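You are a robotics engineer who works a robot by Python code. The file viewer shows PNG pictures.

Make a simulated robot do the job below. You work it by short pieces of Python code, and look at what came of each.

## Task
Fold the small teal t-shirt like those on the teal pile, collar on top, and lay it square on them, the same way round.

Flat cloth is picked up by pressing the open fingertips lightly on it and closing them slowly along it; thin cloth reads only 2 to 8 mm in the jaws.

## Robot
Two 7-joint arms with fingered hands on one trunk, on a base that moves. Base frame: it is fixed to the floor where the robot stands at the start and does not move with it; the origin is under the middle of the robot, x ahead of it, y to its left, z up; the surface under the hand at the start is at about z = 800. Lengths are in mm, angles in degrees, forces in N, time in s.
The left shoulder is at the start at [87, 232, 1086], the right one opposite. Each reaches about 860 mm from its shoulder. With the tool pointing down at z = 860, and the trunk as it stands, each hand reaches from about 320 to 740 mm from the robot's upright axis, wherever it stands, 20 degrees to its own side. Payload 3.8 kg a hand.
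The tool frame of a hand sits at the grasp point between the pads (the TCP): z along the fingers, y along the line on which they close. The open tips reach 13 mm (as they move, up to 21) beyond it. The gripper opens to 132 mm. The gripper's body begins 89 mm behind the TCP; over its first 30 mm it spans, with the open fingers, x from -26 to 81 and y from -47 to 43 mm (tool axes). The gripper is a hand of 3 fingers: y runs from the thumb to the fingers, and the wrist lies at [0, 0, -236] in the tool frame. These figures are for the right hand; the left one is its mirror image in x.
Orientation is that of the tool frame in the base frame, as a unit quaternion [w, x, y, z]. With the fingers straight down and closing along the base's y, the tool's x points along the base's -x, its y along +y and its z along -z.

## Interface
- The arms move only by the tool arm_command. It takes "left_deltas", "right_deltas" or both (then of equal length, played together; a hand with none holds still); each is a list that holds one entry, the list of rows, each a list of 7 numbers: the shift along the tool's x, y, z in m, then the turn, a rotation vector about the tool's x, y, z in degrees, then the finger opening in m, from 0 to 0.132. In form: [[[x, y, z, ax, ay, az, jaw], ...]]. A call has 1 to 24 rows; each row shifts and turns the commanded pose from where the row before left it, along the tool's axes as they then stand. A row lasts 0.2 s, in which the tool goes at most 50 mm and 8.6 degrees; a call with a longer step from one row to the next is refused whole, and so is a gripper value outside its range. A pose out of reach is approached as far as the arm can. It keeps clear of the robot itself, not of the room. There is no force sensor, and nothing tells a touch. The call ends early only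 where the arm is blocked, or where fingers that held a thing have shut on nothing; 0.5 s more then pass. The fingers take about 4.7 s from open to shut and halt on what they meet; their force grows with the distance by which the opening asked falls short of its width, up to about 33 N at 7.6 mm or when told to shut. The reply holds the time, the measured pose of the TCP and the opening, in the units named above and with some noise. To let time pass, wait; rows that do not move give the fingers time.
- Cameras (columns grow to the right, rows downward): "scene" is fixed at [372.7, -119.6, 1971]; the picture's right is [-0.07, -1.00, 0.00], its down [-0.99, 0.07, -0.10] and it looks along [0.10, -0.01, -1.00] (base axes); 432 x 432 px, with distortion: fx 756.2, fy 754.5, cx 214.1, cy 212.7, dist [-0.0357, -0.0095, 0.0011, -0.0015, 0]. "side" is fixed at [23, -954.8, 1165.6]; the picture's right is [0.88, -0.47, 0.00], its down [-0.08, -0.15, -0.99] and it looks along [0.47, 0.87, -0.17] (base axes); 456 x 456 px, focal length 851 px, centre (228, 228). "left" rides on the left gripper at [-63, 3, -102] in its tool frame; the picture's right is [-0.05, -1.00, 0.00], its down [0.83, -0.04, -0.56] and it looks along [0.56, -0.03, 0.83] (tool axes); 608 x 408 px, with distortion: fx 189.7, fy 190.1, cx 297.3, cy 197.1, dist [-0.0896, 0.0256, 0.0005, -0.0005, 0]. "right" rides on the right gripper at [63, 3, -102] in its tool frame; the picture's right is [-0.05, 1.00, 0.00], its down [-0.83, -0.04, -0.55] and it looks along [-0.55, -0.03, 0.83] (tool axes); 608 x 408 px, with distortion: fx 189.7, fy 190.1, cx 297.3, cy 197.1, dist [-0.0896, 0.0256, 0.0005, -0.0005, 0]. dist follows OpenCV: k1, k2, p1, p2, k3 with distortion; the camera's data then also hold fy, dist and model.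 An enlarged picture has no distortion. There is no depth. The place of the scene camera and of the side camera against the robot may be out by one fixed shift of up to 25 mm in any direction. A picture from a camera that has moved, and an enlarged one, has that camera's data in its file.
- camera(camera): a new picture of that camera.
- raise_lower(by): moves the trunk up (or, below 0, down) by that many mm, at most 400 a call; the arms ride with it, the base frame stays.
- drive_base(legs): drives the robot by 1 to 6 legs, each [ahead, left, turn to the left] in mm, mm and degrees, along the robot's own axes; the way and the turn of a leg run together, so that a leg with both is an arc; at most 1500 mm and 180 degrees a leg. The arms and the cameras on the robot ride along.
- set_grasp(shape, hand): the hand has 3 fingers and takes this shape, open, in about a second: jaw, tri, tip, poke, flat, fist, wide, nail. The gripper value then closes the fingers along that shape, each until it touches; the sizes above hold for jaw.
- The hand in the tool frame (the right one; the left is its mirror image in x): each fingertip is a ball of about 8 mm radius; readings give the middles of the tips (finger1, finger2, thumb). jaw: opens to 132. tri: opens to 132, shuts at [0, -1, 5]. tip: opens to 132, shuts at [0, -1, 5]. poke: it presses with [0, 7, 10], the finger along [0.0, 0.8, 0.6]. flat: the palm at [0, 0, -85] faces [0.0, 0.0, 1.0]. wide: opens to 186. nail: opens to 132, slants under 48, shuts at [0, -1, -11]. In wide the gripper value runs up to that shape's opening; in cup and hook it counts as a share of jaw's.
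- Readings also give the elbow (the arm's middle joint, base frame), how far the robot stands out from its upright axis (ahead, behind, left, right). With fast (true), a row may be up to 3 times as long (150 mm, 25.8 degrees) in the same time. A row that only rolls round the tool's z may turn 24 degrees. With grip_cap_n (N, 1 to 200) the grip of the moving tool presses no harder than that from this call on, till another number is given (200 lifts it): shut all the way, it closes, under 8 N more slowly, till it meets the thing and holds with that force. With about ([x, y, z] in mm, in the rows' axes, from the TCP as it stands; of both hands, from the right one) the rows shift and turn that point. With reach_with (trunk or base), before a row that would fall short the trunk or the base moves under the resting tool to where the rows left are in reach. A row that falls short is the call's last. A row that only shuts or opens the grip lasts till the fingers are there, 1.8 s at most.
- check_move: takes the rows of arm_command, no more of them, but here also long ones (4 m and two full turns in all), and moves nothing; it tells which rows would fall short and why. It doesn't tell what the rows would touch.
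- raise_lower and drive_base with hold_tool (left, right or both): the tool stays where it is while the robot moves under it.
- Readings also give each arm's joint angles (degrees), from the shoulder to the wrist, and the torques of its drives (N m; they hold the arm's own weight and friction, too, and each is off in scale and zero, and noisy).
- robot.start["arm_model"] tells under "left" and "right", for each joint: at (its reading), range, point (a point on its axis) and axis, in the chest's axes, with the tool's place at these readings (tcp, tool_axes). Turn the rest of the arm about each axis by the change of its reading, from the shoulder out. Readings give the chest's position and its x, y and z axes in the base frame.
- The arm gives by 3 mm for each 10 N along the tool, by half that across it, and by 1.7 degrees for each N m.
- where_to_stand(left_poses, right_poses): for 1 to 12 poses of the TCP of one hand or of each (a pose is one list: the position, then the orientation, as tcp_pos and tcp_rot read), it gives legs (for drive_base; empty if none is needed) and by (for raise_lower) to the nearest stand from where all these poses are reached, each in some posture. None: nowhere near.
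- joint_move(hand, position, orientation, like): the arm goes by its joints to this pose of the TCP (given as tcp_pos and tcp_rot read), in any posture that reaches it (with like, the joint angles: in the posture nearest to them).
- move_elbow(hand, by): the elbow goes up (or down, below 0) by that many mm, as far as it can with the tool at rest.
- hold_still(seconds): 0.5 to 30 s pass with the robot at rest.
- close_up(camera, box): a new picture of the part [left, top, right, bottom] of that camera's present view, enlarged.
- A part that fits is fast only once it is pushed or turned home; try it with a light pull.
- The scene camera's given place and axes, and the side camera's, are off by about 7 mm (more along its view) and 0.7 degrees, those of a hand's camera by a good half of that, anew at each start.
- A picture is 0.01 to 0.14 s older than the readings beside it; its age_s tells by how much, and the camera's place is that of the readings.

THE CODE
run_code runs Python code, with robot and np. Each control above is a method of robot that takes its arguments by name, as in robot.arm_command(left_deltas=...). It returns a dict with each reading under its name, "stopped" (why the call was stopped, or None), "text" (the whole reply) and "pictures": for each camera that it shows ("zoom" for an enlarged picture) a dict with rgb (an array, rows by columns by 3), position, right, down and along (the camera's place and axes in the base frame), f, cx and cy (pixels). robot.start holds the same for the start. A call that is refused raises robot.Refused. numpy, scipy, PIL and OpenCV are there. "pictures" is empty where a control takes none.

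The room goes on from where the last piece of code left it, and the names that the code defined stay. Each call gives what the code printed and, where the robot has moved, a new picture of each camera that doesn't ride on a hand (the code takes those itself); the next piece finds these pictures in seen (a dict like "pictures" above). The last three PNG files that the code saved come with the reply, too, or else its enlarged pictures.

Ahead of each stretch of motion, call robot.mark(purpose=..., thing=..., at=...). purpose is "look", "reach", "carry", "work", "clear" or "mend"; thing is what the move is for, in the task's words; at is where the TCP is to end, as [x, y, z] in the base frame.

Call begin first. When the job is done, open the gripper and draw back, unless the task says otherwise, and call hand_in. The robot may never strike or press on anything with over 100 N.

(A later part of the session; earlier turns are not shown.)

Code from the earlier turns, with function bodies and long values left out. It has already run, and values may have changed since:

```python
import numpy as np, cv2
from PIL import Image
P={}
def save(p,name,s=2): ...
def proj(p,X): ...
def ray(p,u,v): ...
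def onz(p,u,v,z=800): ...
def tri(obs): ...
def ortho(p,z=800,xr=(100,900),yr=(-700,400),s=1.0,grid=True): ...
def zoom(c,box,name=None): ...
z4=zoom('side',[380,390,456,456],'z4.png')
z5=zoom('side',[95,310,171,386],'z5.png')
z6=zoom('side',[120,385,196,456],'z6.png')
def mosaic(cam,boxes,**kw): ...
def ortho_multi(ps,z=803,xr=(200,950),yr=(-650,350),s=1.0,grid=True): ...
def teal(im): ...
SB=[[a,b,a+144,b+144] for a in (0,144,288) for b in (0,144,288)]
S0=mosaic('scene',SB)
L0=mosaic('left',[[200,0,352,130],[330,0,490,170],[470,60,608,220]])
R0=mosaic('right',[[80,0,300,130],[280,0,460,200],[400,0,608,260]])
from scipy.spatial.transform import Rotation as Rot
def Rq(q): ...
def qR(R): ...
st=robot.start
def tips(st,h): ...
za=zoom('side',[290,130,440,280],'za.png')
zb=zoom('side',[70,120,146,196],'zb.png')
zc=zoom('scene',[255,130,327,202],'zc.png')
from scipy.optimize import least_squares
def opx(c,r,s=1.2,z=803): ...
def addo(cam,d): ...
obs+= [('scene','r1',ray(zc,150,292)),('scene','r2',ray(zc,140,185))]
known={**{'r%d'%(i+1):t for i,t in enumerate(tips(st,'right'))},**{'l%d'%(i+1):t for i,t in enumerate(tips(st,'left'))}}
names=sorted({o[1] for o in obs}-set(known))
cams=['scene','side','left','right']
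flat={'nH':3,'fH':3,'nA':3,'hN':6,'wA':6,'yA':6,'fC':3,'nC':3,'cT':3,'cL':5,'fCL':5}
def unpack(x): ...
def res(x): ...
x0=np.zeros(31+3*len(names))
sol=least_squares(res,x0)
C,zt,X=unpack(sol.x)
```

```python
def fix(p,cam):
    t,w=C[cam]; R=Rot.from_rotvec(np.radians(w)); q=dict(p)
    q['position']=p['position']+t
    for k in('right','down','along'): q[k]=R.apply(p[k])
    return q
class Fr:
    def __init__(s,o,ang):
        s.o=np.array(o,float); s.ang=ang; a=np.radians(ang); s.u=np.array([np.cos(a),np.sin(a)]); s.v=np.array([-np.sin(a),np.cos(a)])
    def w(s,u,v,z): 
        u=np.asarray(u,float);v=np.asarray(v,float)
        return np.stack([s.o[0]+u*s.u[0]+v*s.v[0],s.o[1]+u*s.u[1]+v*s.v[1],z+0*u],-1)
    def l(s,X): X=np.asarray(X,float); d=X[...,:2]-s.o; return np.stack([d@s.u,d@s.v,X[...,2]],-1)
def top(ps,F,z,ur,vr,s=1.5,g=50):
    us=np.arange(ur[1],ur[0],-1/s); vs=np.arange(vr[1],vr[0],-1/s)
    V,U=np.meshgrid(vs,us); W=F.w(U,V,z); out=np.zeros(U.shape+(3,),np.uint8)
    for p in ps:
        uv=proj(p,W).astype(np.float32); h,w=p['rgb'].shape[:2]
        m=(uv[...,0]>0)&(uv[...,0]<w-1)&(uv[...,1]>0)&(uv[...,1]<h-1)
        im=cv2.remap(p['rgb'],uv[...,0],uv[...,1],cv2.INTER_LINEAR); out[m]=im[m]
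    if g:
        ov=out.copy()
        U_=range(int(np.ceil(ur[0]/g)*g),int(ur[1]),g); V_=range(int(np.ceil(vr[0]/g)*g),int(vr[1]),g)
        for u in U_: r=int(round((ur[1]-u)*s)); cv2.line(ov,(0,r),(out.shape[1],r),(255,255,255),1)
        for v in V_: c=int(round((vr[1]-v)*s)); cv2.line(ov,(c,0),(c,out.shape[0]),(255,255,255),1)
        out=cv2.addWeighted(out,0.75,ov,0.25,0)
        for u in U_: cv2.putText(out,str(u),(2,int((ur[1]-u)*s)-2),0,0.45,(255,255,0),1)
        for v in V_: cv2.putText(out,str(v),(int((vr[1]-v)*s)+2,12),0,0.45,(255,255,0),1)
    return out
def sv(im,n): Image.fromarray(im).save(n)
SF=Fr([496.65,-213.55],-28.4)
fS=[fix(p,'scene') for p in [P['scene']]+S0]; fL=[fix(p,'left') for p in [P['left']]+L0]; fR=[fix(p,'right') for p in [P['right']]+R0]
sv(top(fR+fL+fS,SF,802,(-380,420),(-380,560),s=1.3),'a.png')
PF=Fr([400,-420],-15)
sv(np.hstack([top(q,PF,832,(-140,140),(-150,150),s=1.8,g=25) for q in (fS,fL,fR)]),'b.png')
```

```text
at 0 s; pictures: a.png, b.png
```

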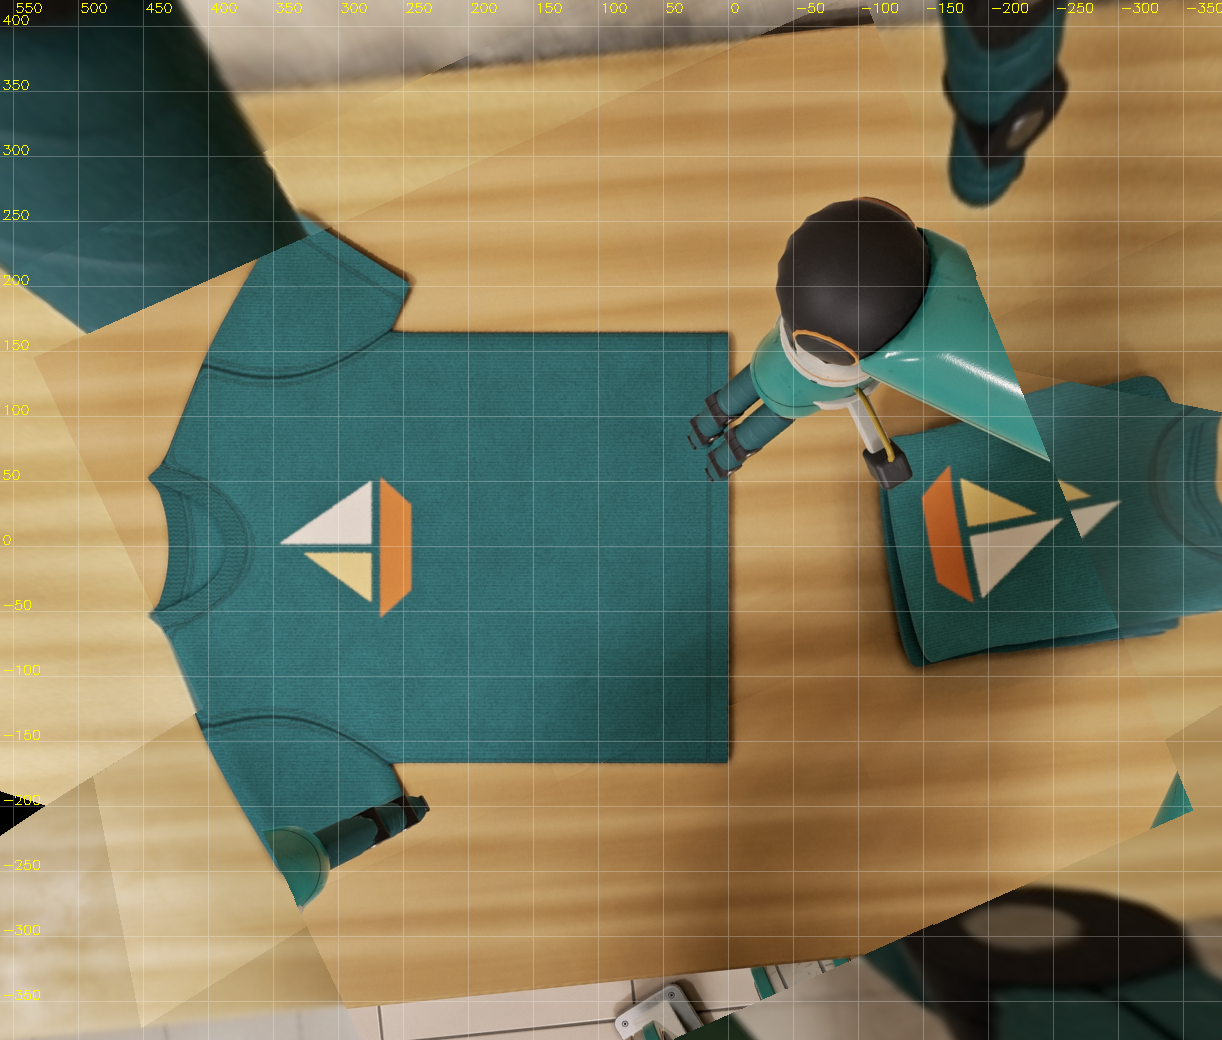

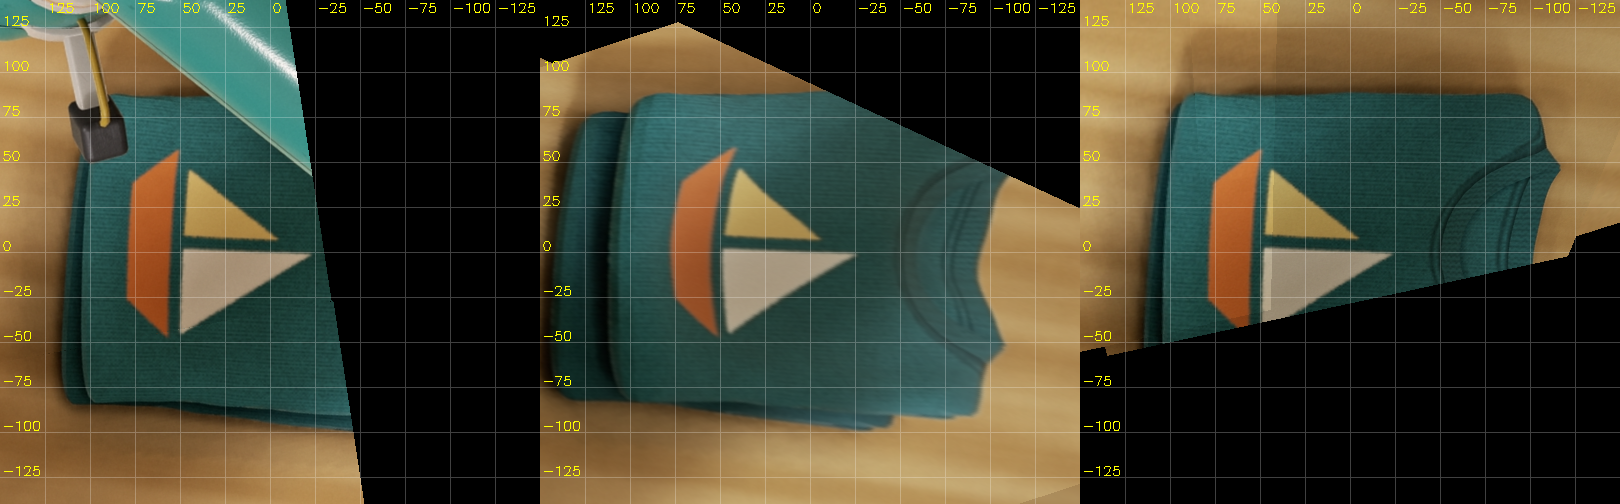

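```python
from scipy.spatial.transform import Slerp
TF=Fr([0,0],-23)
def Rtool(yaw,tilt=0,side=0):
    """fingers down; tool y along base direction yaw(deg). tilt: fingertips swing toward +y-dir; side: fingertips swing toward tool +x"""
    a=np.radians(yaw); y=np.array([np.cos(a),np.sin(a),0]); z=np.array([0,0,-1.]); x=np.cross(y,z)
    R=Rot.from_matrix(np.stack([x,y,z],1))
    return R*Rot.from_rotvec([-np.radians(tilt),0,0])*Rot.from_rotvec([0,np.radians(side),0])
def rows_of(p0,R0,poses):
    rows=[]
    for p,R,j in poses:
        d=R0.inv().apply(np.array(p)-p0)/1000; w=np.degrees((R0.inv()*R).as_rotvec())
        rows.append([*map(float,d),*map(float,w),float(j)/1000]); p0=np.array(p,float);R0=R
    return rows
def cur(st,h): return np.array(st[h+'_tcp_pos'],float),Rq(st[h+'_tcp_rot'])
# own arm model
AM=robot.start['arm_model']
def fk(h,q):
    m=AM[h]; R=np.eye(3); t=np.zeros(3); pts=[];axs=[]
    for i in range(7):
        a=np.array(m['axis'][i]);a/=np.linalg.norm(a); p=np.array(m['point'][i])
        pts.append(R@p+t); axs.append(R@a)
        Ri=Rot.from_rotvec(a*np.radians(q[i]-m['at'][i])).as_matrix()
        t=t+R@(p-Ri@p); R=R@Ri
    return R@np.array(m['tcp'])+t, R@np.array(m['tool_axes']).T, np.array(pts),np.array(axs)
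print(fk('left',AM['left']['at'])[:2])
def virt(p,R,stand):
    x,y,a=stand; Z=Rot.from_euler('z',-a,degrees=True)
    return Z.apply(np.array(p)-[x,y,0]),Z*R
def test(stand,paths):
    kw={}
    for h,ps in paths.items():
        kw[h+'_deltas']=[rows_of(*cur(st,h),[(*virt(p,R,stand),40) for p,R in ps])]
    r=robot.check_move(**kw); return r['text']
for n0 in (-30,-80):
  for flip in (0,180):
    stand=(*TF.w(n0,170,0)[:2],-23); sg=1 if flip==0 else -1
    paths={}
    for h,v,t in (('left',398,350),('right',20,-28)):
        mid=Rtool(90-23+(-60 if flip==0 else 45))
        paths[h]=[(SF.w(-88,v,950),mid),(SF.w(-88,v,900),Rtool(-28.4+flip)),(SF.w(-88,v,808),Rtool(-28.4+flip)),(TF.w(420,t,1000),Rtool(-25+flip,sg*10)),(TF.w(310,t,1140),Rtool(-23+flip,sg*25)),(TF.w(480,t,990),Rtool(-23+flip,sg*20)),(TF.w(657,t,815),Rtool(-23+flip,sg*20))]
    print(n0,flip,test(stand,paths))
```

```text
(array([341.4, 122.2, 168.9]), array([[-0.8865,  0.0064,  0.4627],
       [ 0.0067,  1.    , -0.001 ],
       [-0.4627,  0.0022, -0.8865]]))
-30 0 every row is in reach
left fingertips at the last pose, as now bent (base frame): [[758.0, 169.0, 835.0], [758.0, 193.0, 835.0], [617.0, 181.0, 785.0]]
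right fingertips at the last pose, as now bent (base frame): [[758.0, -186.0, 836.0], [758.0, -210.0, 836.0], [618.0, -198.0, 786.0]]
-30 180 every row is in reach
left fingertips at the last pose, as now bent (base frame): [[619.0, 193.0, 785.0], [619.0, 169.0, 785.0], [758.0, 181.0, 836.0]]
right fingertips at the last pose, as now bent (base frame): [[619.0, -210.0, 785.0], [619.0, -186.0, 785.0], [759.0, -198.0, 837.0]]
-80 0 every row is in reach
left fingertips at the last pose, as now bent (base frame): [[808.0, 169.0, 835.0], [808.0, 193.0, 835.0], [667.0, 181.0, 785.0]]
right fingertips at the last pose, as now bent (base frame): [[808.0, -187.0, 836.0], [808.0, -211.0, 836.0], [668.0, -198.0, 786.0]]
-80 180 every row is in reach
left fingertips at the last pose, as now bent (base frame): [[669.0, 193.0, 785.0], [669.0, 169.0, 785.0], [808.0, 181.0, 836.0]]
right fingertips at the last pose, as now bent (base frame): [[669.0, -210.0, 785.0], [669.0, -186.0, 785.0], [809.0, -199.0, 837.0]]
at 0 s; pictures: scene, side
```

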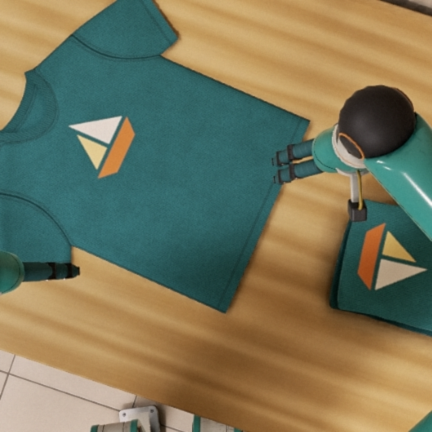

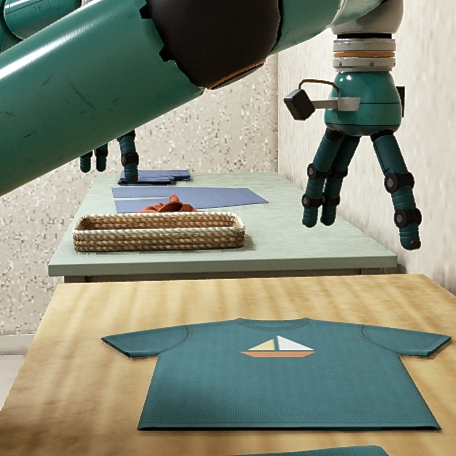

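```python
def short(t): return '\n'.join(l for l in t.split('\n') if 'fingertips' not in l)
for n0 in (-20,-50):
  for tl in (0,10):
    flip=180
    stand=(*TF.w(n0,170,0)[:2],-23); sg=-1
    paths={}
    for h,v,t in (('left',398,350),('right',20,-28)):
        mid=Rtool(90-23+45)
        paths[h]=[(SF.w(-88,v,950),mid),(SF.w(-88,v,900),Rtool(-28.4+flip)),(SF.w(-88,v,808),Rtool(-28.4+flip)),(TF.w(420,t,1000),Rtool(-25+flip,sg*tl)),(TF.w(310,t,1150),Rtool(-23+flip,sg*tl)),(TF.w(480,t,990),Rtool(-23+flip,sg*tl)),(TF.w(670,t,815),Rtool(-23+flip,sg*tl))]
    print(n0,tl,short(test(stand,paths)))
```

```text
-20 0 every row is in reach
-20 10 every row is in reach
-50 0 left hand would fall short: row 7 (row 7: the arm is stretched; short by 13.0 mm and 0.0 degrees; the last pose is in reach with the trunk moved by -50.0 mm; with reach_with the robot looks for a place from which the rows are in reach)
right hand would fall short: row 7 (row 7: the arm is stretched; short by 12.0 mm and 0.0 degrees; the last pose is in reach with the trunk moved by -50.0 mm; with reach_with the robot looks for a place from which the rows are in reach)
-50 10 every row is in reach
at 0 s; pictures: scene, side
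```

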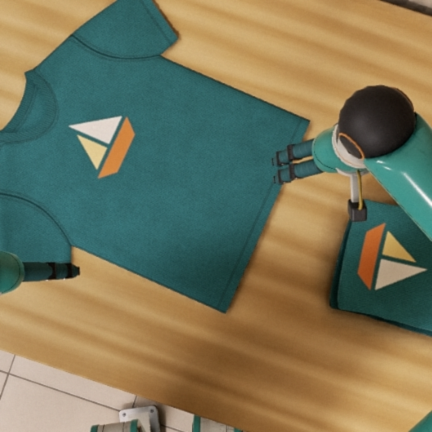

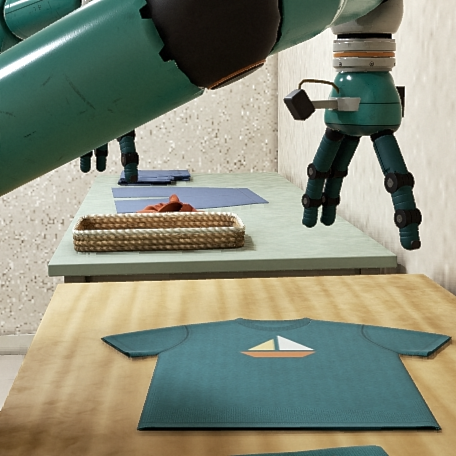

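```python
def leg_to(st,x,y,a):
    x0,y0,a0=st['robot x, y, heading']; th=np.radians(a-a0); c,s=np.cos(np.radians(a0)),np.sin(np.radians(a0))
    D=np.array([[c,s],[-s,c]])@np.array([x-x0,y-y0])
    if abs(th)>1e-4:
        V=np.array([[np.sin(th),-(1-np.cos(th))],[1-np.cos(th),np.sin(th)]])/th; D=np.linalg.solve(V,D)
    return [float(D[0]),float(D[1]),float(a-a0)]
def show(r,keys=('tcp_pos','tcp_rot','opening','fingertips','joint angles','joint torques')):
    print('t',r['t'],'stopped',r['stopped'],'base',r['robot x, y, heading'],'chest',r['chest position'])
    for h in('left','right'): print(h,*[r[h+'_'+k] for k in keys])
robot.mark(purpose='reach',thing='small teal t-shirt',at=[float(a) for a in SF.w(-88,398,810)])
leg=leg_to(st,*TF.w(-15,170,0)[:2],-23); print(leg)
st=robot.drive_base(legs=[leg]); show(st)
pl=robot.camera(camera='left')['pictures']['left']; pr=robot.camera(camera='right')['pictures']['right']
sv(np.vstack([pl['rgb'],pr['rgb']]),'a.png')
```

```text
[19.56326740883734, 171.83574812134367, -22.9]
t 2.2 stopped None base [52.5, 161.3, -22.8] chest [90.8, 146.0, 1068.7]
left [489.2, 111.2, 1062.5] [0.003, 0.201, 0.98, 0.0] 132.0 [[-12.7, 73.8, 4.8], [12.6, 74.1, 5.7], [-0.4, -74.1, 3.4]] [144.7, 67.8, -82.0, 108.2, -57.4, 96.8, -17.1] [17.36, 0.46, 6.42, -3.53, -0.18, -0.09, 0.01]
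right [429.2, -307.4, 1034.1] [-0.003, 0.195, 0.981, 0.0] 132.0 [[11.6, 73.8, 5.2], [-12.1, 74.5, 4.6], [0.1, -75.6, 4.3]] [141.0, 78.9, -95.0, 88.8, 114.3, -97.9, -51.5] [11.7, -0.42, 6.42, -3.62, -0.17, -0.08, 0.2]
at 2 s; pictures: scene, side, a.png
```

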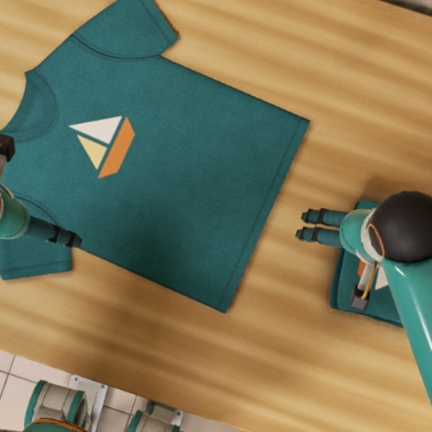

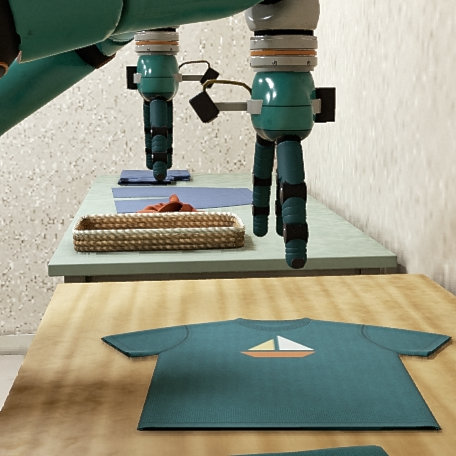

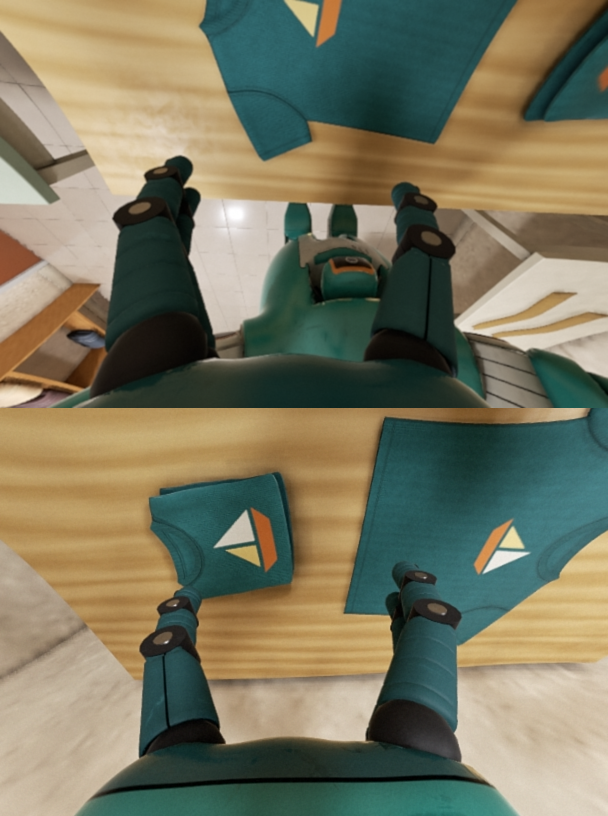

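```python
# hand-camera corrections expressed in the tool frame
HC={}
for h,i in (('left',slice(28,31)),('right',slice(25,28))):
    R0=Rq(robot.start[h+'_tcp_rot']); t,w=C[h]
    HC[h]=(R0.inv().apply(t-sol.x[i]),R0.inv().apply(w))
def fixh(p,h,st):
    R0=Rq(st[h+'_tcp_rot']); t=R0.apply(HC[h][0]); R=Rot.from_rotvec(np.radians(R0.apply(HC[h][1]))); q=dict(p)
    q['position']=p['position']+t
    for k in('right','down','along'): q[k]=R.apply(p[k])
    return q
R1=[pr,zoom('right',[135,50,315,205]),zoom('right',[330,0,520,220])]; L1=[pl,zoom('left',[190,0,460,170])]
st1=st
fR1=[fixh(p,'right',st) for p in R1]; fL1=[fixh(p,'left',st) for p in L1]
sv(R1[1]['rgb'],'a.png')
sv(top(fR1,PF,832,(-140,140),(-150,150),s=3,g=25),'b.png')
sv(np.hstack([top(q,SF,802,(-300,200),(-30,480),s=1.4) for q in (fL1,fR1)]),'c.png')
```

```text
at 2 s; pictures: a.png, b.png, c.png
```

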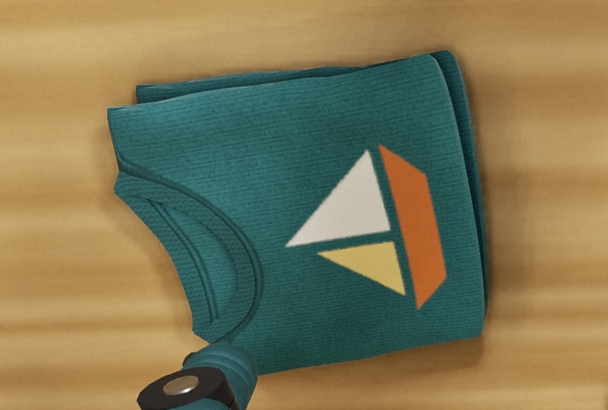

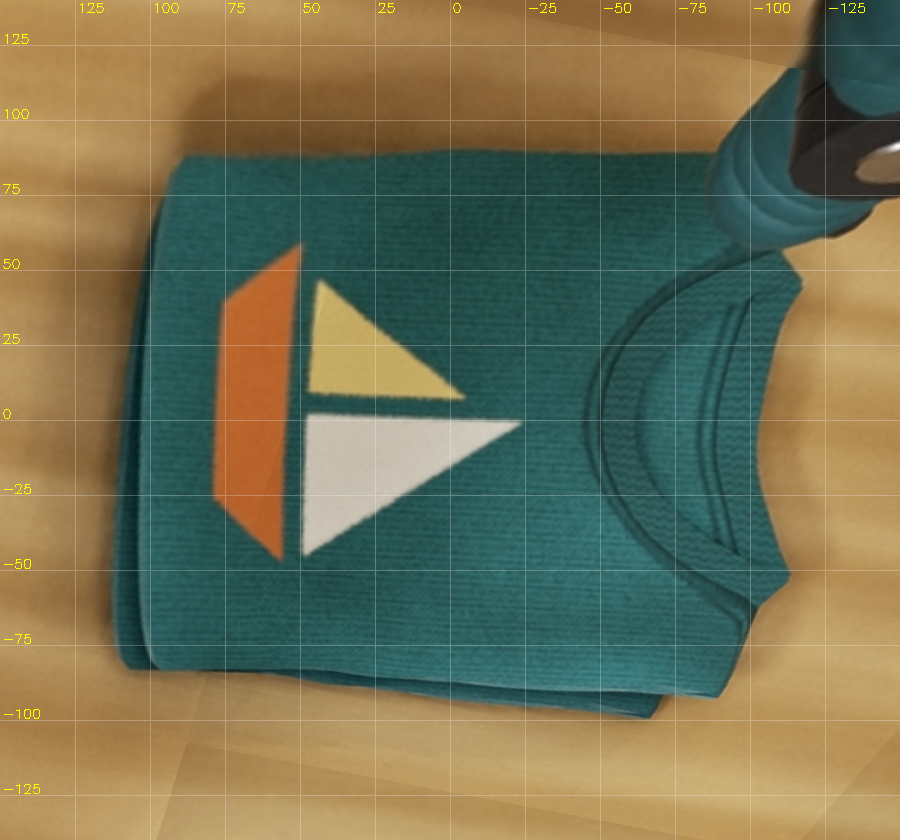

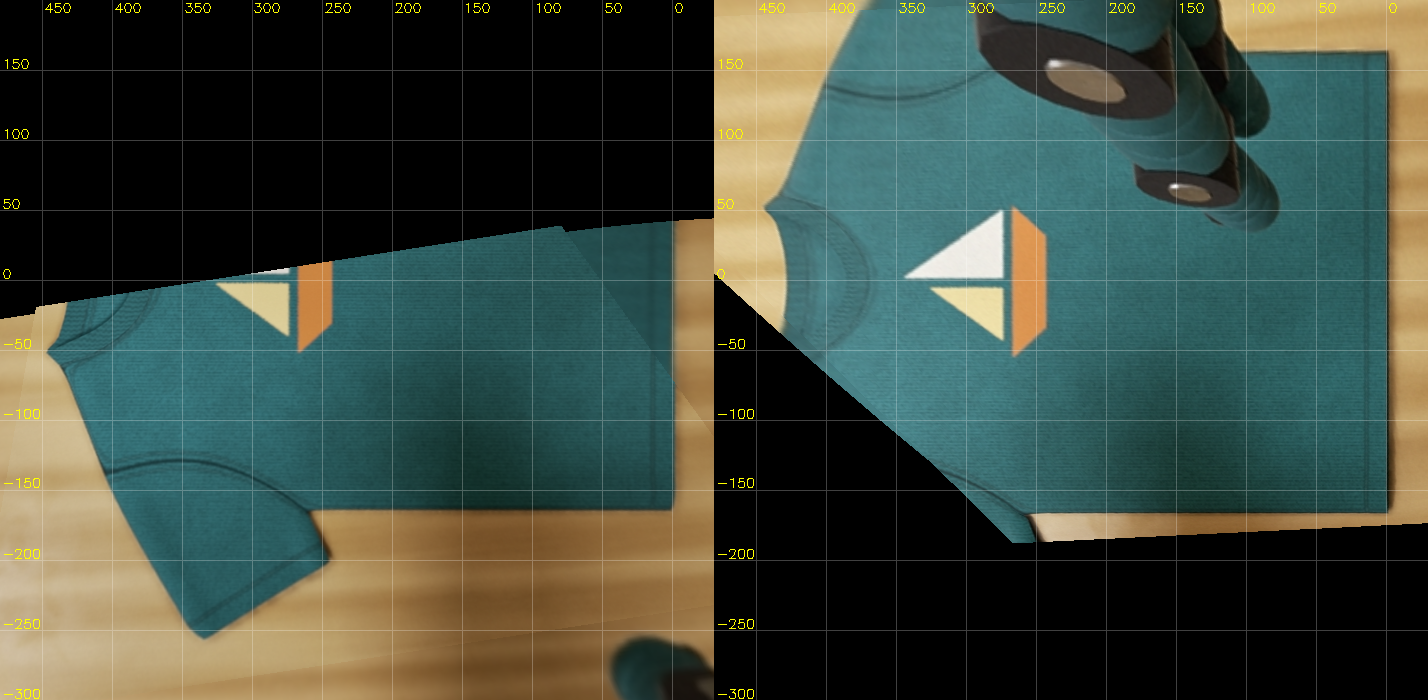

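```python
from scipy.interpolate import CubicSpline, PchipInterpolator
CMD={h:[*cur(st,h),st[h+'_opening']] for h in('left','right')}
def resync(st):
    for h in CMD: CMD[h][0],CMD[h][1]=cur(st,h)
def ease(n,a=0.25):
    t=np.linspace(0,1,2001); v=np.minimum(1,np.minimum(t,1-t)/a); v=np.sin(v*np.pi/2); s=np.cumsum(v); s=(s-s[0])/(s[-1]-s[0])
    return np.interp(np.arange(1,n+1)/n,t,s)
def plan(h,wps,n,knots=None,a=0.25,jaw_lin=True):
    p0,R0,j0=CMD[h]; Ps=np.array([p0]+[w[0] for w in wps],float); Rs=[R0]+[w[1] for w in wps]; Js=[j0]+[w[2] for w in wps]
    if knots is None:
        d=np.linalg.norm(np.diff(Ps,axis=0),axis=1)+1e-3; knots=np.r_[0,np.cumsum(d)]/d.sum()
    knots=np.array(knots,float); knots[-1]=1.0
    s=np.clip(ease(n,a),0,1); pos=PchipInterpolator(knots,Ps)(s); rot=Slerp(knots,Rot.concatenate(Rs))(s); jj=np.interp(s,knots,Js)
    return [(pos[i],rot[i],jj[i]) for i in range(n)]
def go(paths,check=True,**kw):
    global st
    args={h+'_deltas':[rows_of(CMD[h][0],CMD[h][1],ps)] for h,ps in paths.items()}
    if check:
        t=robot.check_move(**args)['text']
        if 'every row is in reach' not in t: print('NOT MOVED:',short(t)); return None
    st=robot.arm_command(**args,**kw)
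    for h,ps in paths.items(): CMD[h]=[np.array(ps[-1][0],float),ps[-1][1],ps[-1][2]]
    if st['stopped']: print('STOPPED',st['stopped']); resync(st)
    return st
def err(st):
    for h in CMD: print(h,'err',(np.array(st[h+'_tcp_pos'])-CMD[h][0]).round(1),np.degrees((CMD[h][1].inv()*Rq(st[h+'_tcp_rot'])).as_rotvec()).round(1),'open',st[h+'_opening'],'tipz',tips(st,h)[:,2].round(1),'tq',st[h+'_joint torques'])
def hands(name='h.png',s=1):
    global pl,pr
    pl=robot.camera(camera='left')['pictures']['left']; pr=robot.camera(camera='right')['pictures']['right']
    save(np.hstack([pl['rgb'],pr['rgb']]),name,s)
RG=Rtool(-28.4+180)
GL=SF.w(-88,398,0); GR=SF.w(-88,21,0); Z=np.array([0,0,1.])
robot.mark(purpose='reach',thing='small teal t-shirt',at=[float(a) for a in GL+810*Z])
paths={'left':plan('left',[(GL+900*Z,RG,46),(GL+850*Z,RG,44)],17),'right':plan('right',[(GR+900*Z,RG,46),(GR+850*Z,RG,44)],17)}
go(paths); show(st); err(st); hands()
```

```text
t 6.0 stopped None base [52.6, 161.7, -22.8] chest [91.6, 146.9, 1068.3]
left [608.1, 178.9, 849.2] [-0.002, -0.512, 0.859, 0.0] 44.6 [[-11.7, 29.6, 4.9], [12.3, 30.1, 5.5], [0.2, -30.6, 4.7]] [126.9, 75.0, -102.4, 106.7, -76.4, 72.4, 48.6] [18.3, 1.3, 7.42, -1.86, -0.16, -0.12, -0.04]
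right [430.1, -151.9, 849.8] [0.001, -0.511, 0.859, 0.001] 43.2 [[11.6, 30.3, 4.5], [-11.7, 29.7, 4.3], [0.1, -30.9, 4.3]] [123.1, 66.2, -92.7, 113.2, 99.9, -75.8, -103.0] [13.07, 3.2, 6.45, -2.34, -0.3, -0.08, 0.24]
left err [-0.4  0.5 -0.8] [-0.1  0.2  0. ] open 44.6 tipz [844.3 843.8 844.4] tq [18.3, 1.3, 7.42, -1.86, -0.16, -0.12, -0.04]
right err [ 0.9  1.3 -0.2] [-0.  -0.2  0.1] open 43.2 tipz [845.3 845.6 845.5] tq [13.07, 3.2, 6.45, -2.34, -0.3, -0.08, 0.24]
at 6 s; pictures: scene, side, h.png
```

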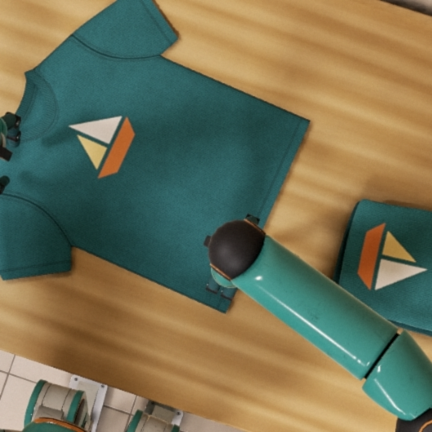

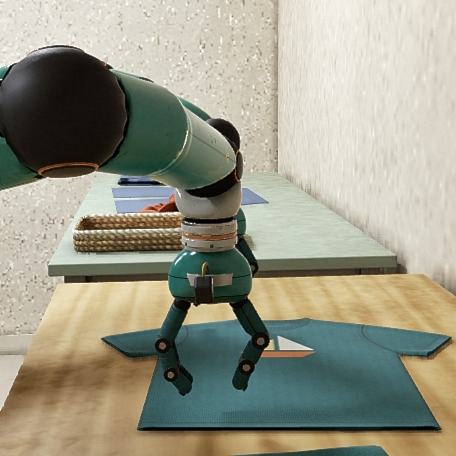

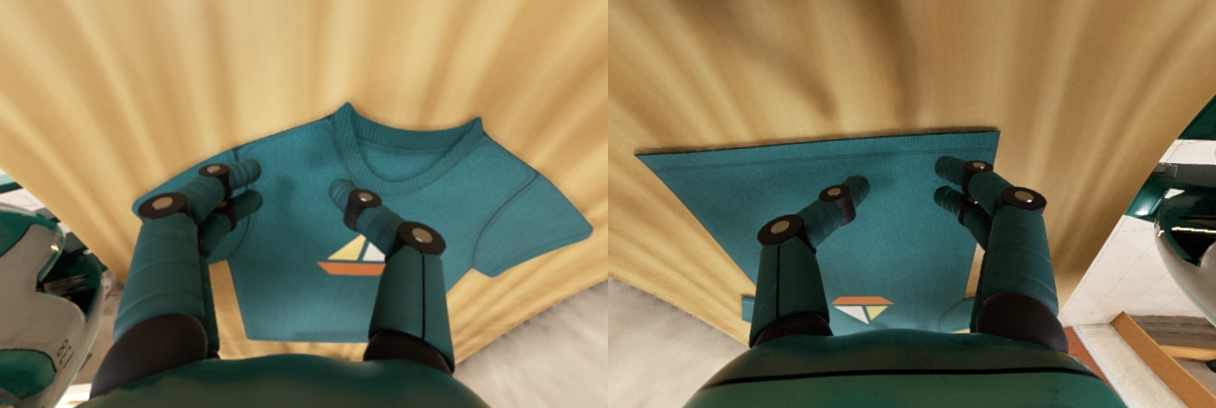

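```python
L2=[pl,zoom('left',[190,80,410,230])]; R2=[pr,zoom('right',[200,100,420,250])]
fL2=[fixh(p,'left',st) for p in L2]; fR2=[fixh(p,'right',st) for p in R2]
sv(np.hstack([top(fL2,SF,802,(-280,280),(220,480),s=1.8),top(fR2,SF,802,(-280,280),(-40,300),s=1.8)]),'a.png')
def mark(p,X,col=(255,0,0)):
    im=p['rgb'].copy()
    for u,v in np.atleast_2d(proj(p,X)): cv2.circle(im,(int(round(u)),int(round(v))),3,col,1)
    return im
sv(np.hstack([mark(fL2[1],tips(st,'left')),mark(fR2[1],tips(st,'right'))]),'b.png')
```

```text
at 6 s; pictures: a.png, b.png
```

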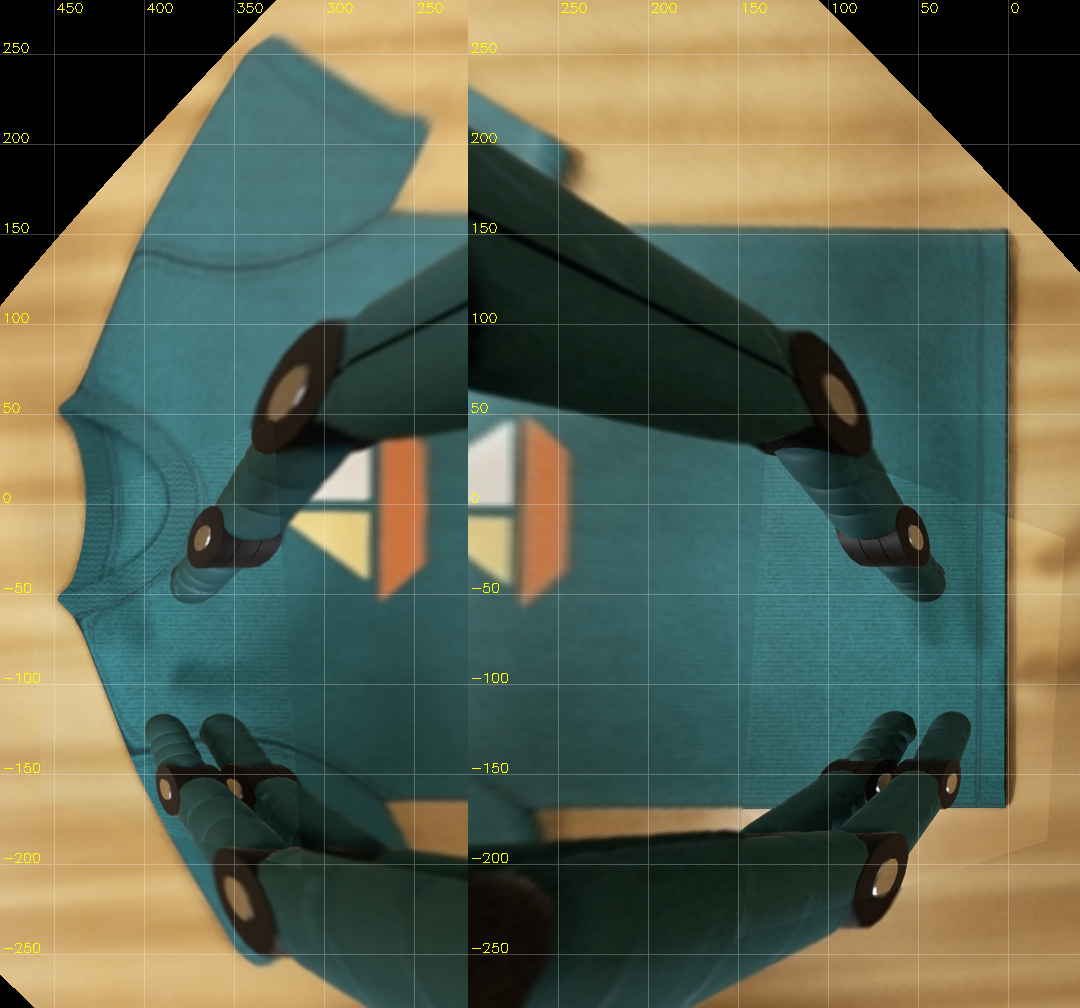

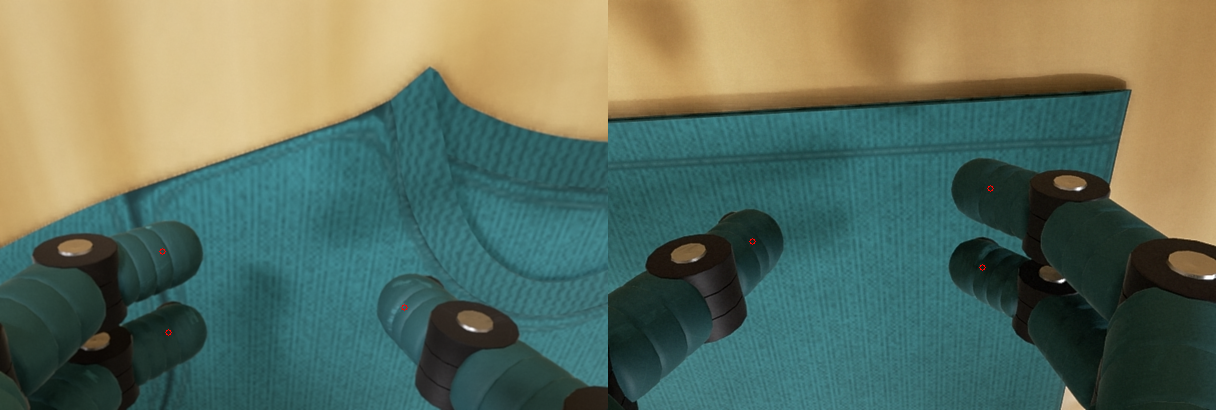

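```python
def jac(st,h):
    p,R,pts,axs=fk(h,st[h+'_joint angles']); A=np.array(st['chest axes']).T
    return np.array([A@np.cross(a,p-q)/1000 for a,q in zip(axs,pts)])
def dforce(s0,s1,h):
    J=jac(s1,h); dt=np.array(s1[h+'_joint torques'])-np.array(s0[h+'_joint torques'])
    return (-np.linalg.lstsq(J,dt,rcond=None)[0]).round(1)
GL=SF.w(-88,395,0); GR=SF.w(-89,20,0)
go({'left':plan('left',[(GL+816*Z,RG,44)],5),'right':plan('right',[(GR+816*Z,RG,44)],5)}); err(st); sA=st
print(st['left_fingertips'],st['right_fingertips'])
def hz(name='h.png',bl=[190,100,410,250],br=[200,100,420,250]):
    global zl,zr
    zl=zoom('left',bl); zr=zoom('right',br); sv(np.hstack([zl['rgb'],zr['rgb']]),name)
hz(); zs=zoom('side',[140,370,290,456],'s.png')
```

```text
left err [ 0.2 -0.2 -0.7] [-0.1  0.2  0.1] open 44.6 tipz [810.4 809.9 810.5] tq [19.39, 1.92, 7.07, -1.9, -0.1, -0.15, -0.02]
right err [1.4 1.3 0.4] [-0.  -0.2  0.1] open 43.6 tipz [811.9 812.2 812.1] tq [13.14, 3.72, 6.57, -2.19, -0.27, -0.02, 0.27]
[[-11.7, 29.6, 4.9], [12.3, 30.1, 5.5], [0.2, -30.6, 4.7]] [[11.6, 30.3, 4.5], [-11.7, 29.7, 4.3], [0.1, -30.9, 4.3]]
at 7 s; pictures: scene, side, h.png, s.png
```

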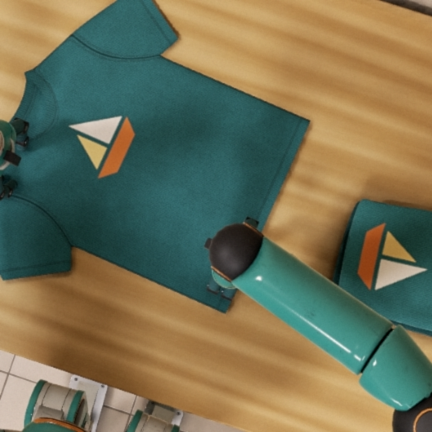

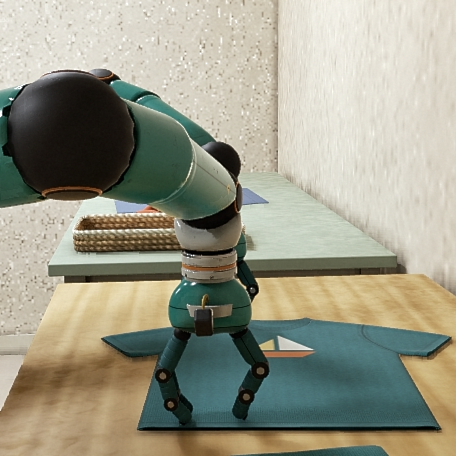

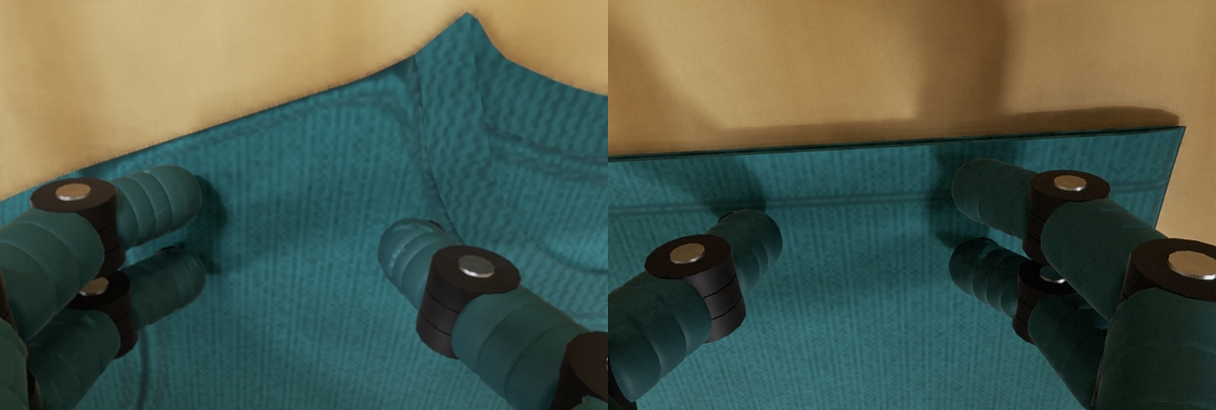

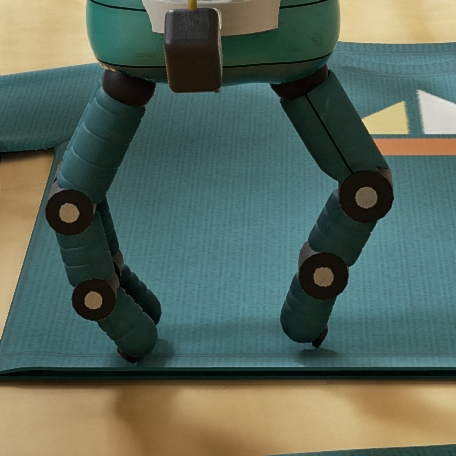

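```python
go({'left':plan('left',[(GL+811.5*Z,RG,44)],2),'right':plan('right',[(GR+810*Z,RG,44)],2)}); err(st)
print(st['left_fingertips'],st['right_fingertips'],[dforce(sA,st,h) for h in CMD])
hz(); zs=zoom('side',[140,370,290,456],'s.png')
```

```text
left err [-0.   0.4  1.7] [-0.   0.3  0.1] open 44.6 tipz [808.3 807.8 808.5] tq [16.01, 0.62, 6.15, -1.78, -0.03, -0.21, -0.03]
right err [1.1 1.7 2.8] [ 0.1 -0.2  0.1] open 43.6 tipz [808.2 808.5 808.6] tq [10.87, 2.65, 5.49, -2.58, -0.27, 0.06, 0.19]
[[-11.7, 29.6, 4.9], [12.3, 30.1, 5.5], [0.2, -30.6, 4.7]] [[11.6, 30.3, 4.5], [-11.7, 29.7, 4.3], [0.1, -30.9, 4.3]] [array([-0.5,  2. ,  8. ]), array([-1.9, -0.7,  6.5])]
at 8 s; pictures: scene, side, h.png, s.png
```

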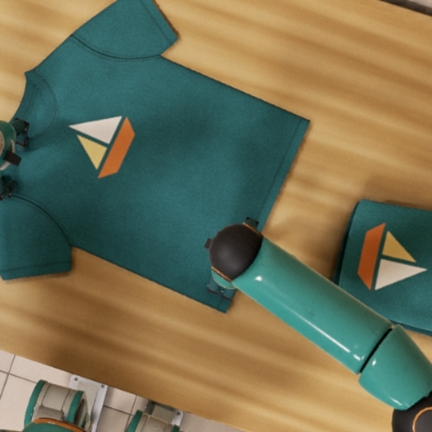

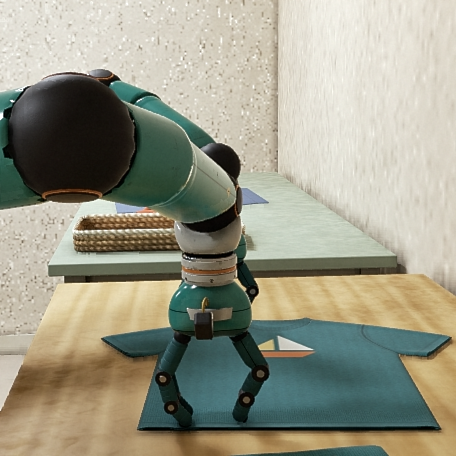

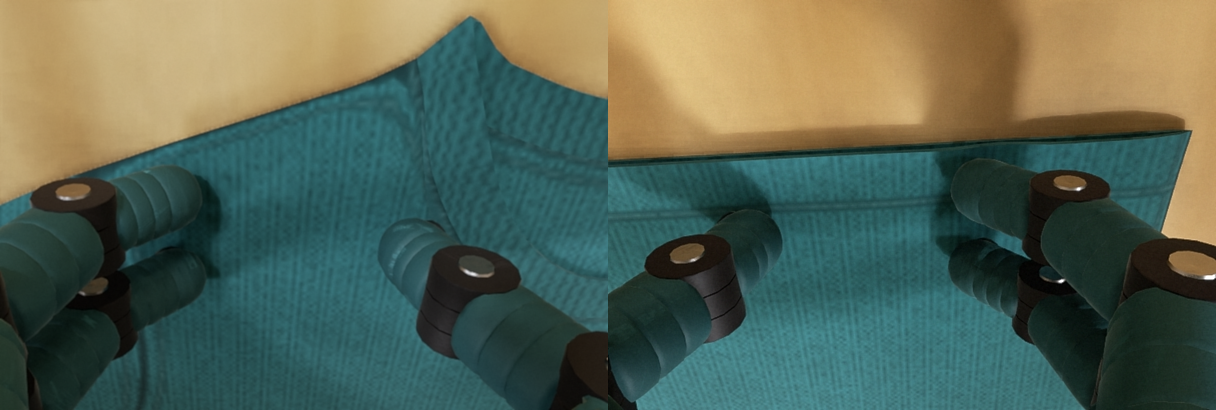

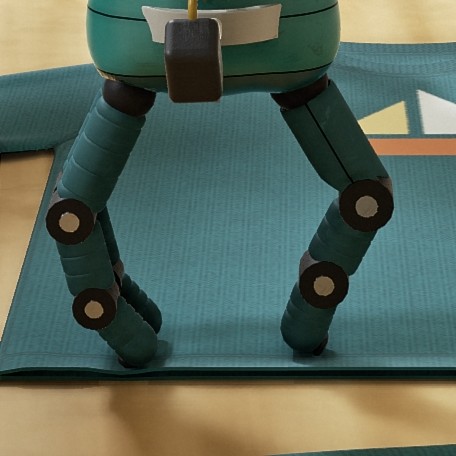

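```python
def grip(js,hs=('left','right'),**kw):
    return go({h:[(CMD[h][0],CMD[h][1],j) for j in js] for h in hs},check=False,**kw)
robot.mark(purpose='reach',thing='small teal t-shirt',at=[float(a) for a in GL+812*Z])
grip([36,28,20,12,0,0]); err(st); print(st['t'],st['left_fingertips'],st['right_fingertips'],[dforce(sA,st,h) for h in CMD])
hz(); zs=zoom('side',[140,370,290,456],'s.png')
```

```text
left err [-0.2  0.1  0.5] [-0.   0.3  0.1] open 10.6 tipz [809.3 809.5 812.7] tq [17.73, 2.15, 6.22, -1.63, -0.15, 0.04, 0.0]
right err [1.1 1.6 0.6] [ 0.1 -0.2  0.1] open 5.6 tipz [808.5 807.6 810.6] tq [12.23, 3.76, 6.16, -2.23, -0.28, -0.14, 0.22]
11.2 [[-11.6, 5.8, 2.7], [11.6, 8.6, 2.6], [0.0, -5.4, -0.7]] [[12.0, 4.3, 2.0], [-12.2, 8.1, 3.0], [0.2, -2.9, 0.0]] [array([ 0.2, -1.1,  2.6]), array([0.1, 0.4, 1.8])]
at 11 s; pictures: scene, side, h.png, s.png
```

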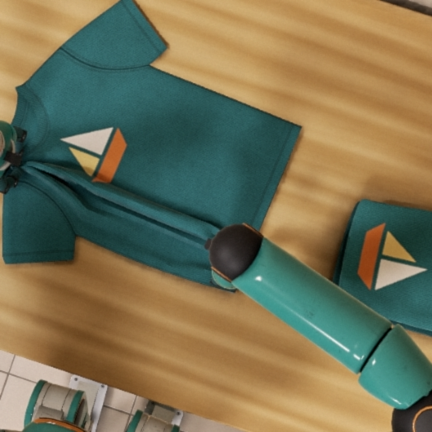

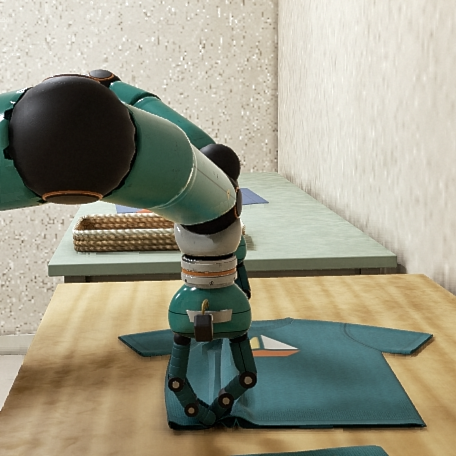

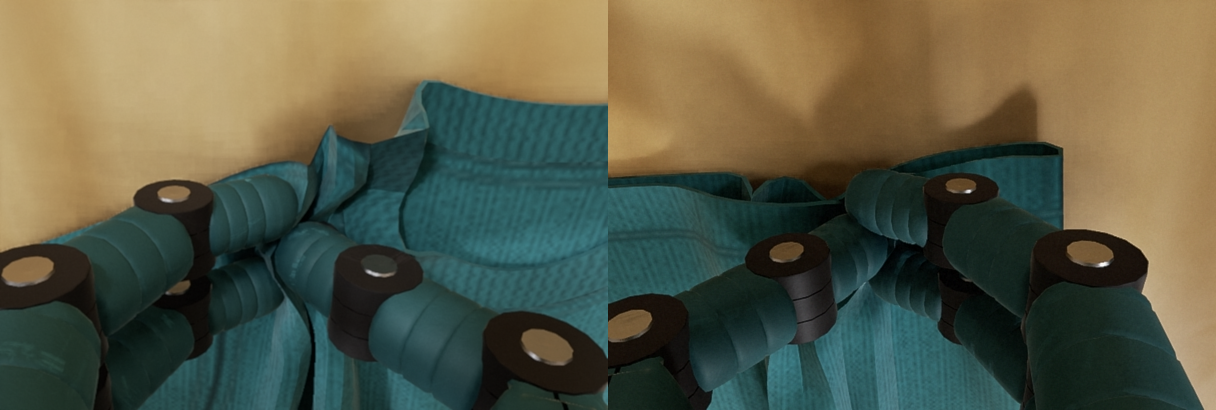

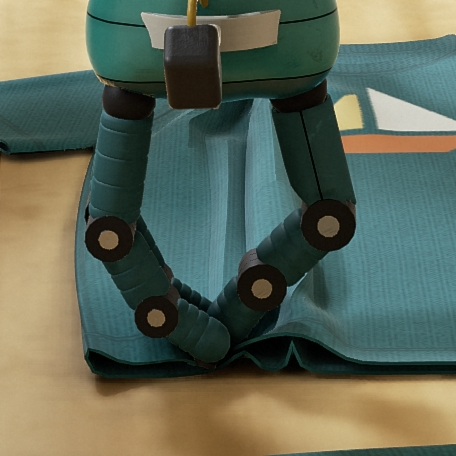

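```python
z0=zoom('side',[170,390,246,456])
robot.mark(purpose='work',thing='small teal t-shirt',at=[float(a) for a in GL+872*Z])
go({'left':plan('left',[(GL+872*Z,RG,0)],5),'right':plan('right',[(GR+871*Z,RG,0)],5)}); err(st)
hz(); zs=zoom('side',[130,320,270,456]); sv(np.hstack([z0['rgb'],zs['rgb']]),'s.png'); hands('h2.png')
```

```text
left err [ 0.1  1.  -0.2] [-0.   0.3  0. ] open 8.6 tipz [869.1 869.2 872.5] tq [18.54, 1.31, 7.14, -2.9, -0.1, 0.11, -0.07]
right err [1.1 1.4 0.3] [ 0.1 -0.1  0.1] open 5.6 tipz [869.3 866.9 871.3] tq [12.89, 3.31, 6.59, -2.87, -0.25, -0.2, 0.17]
at 13 s; pictures: scene, side, h.png, s.png, h2.png
```

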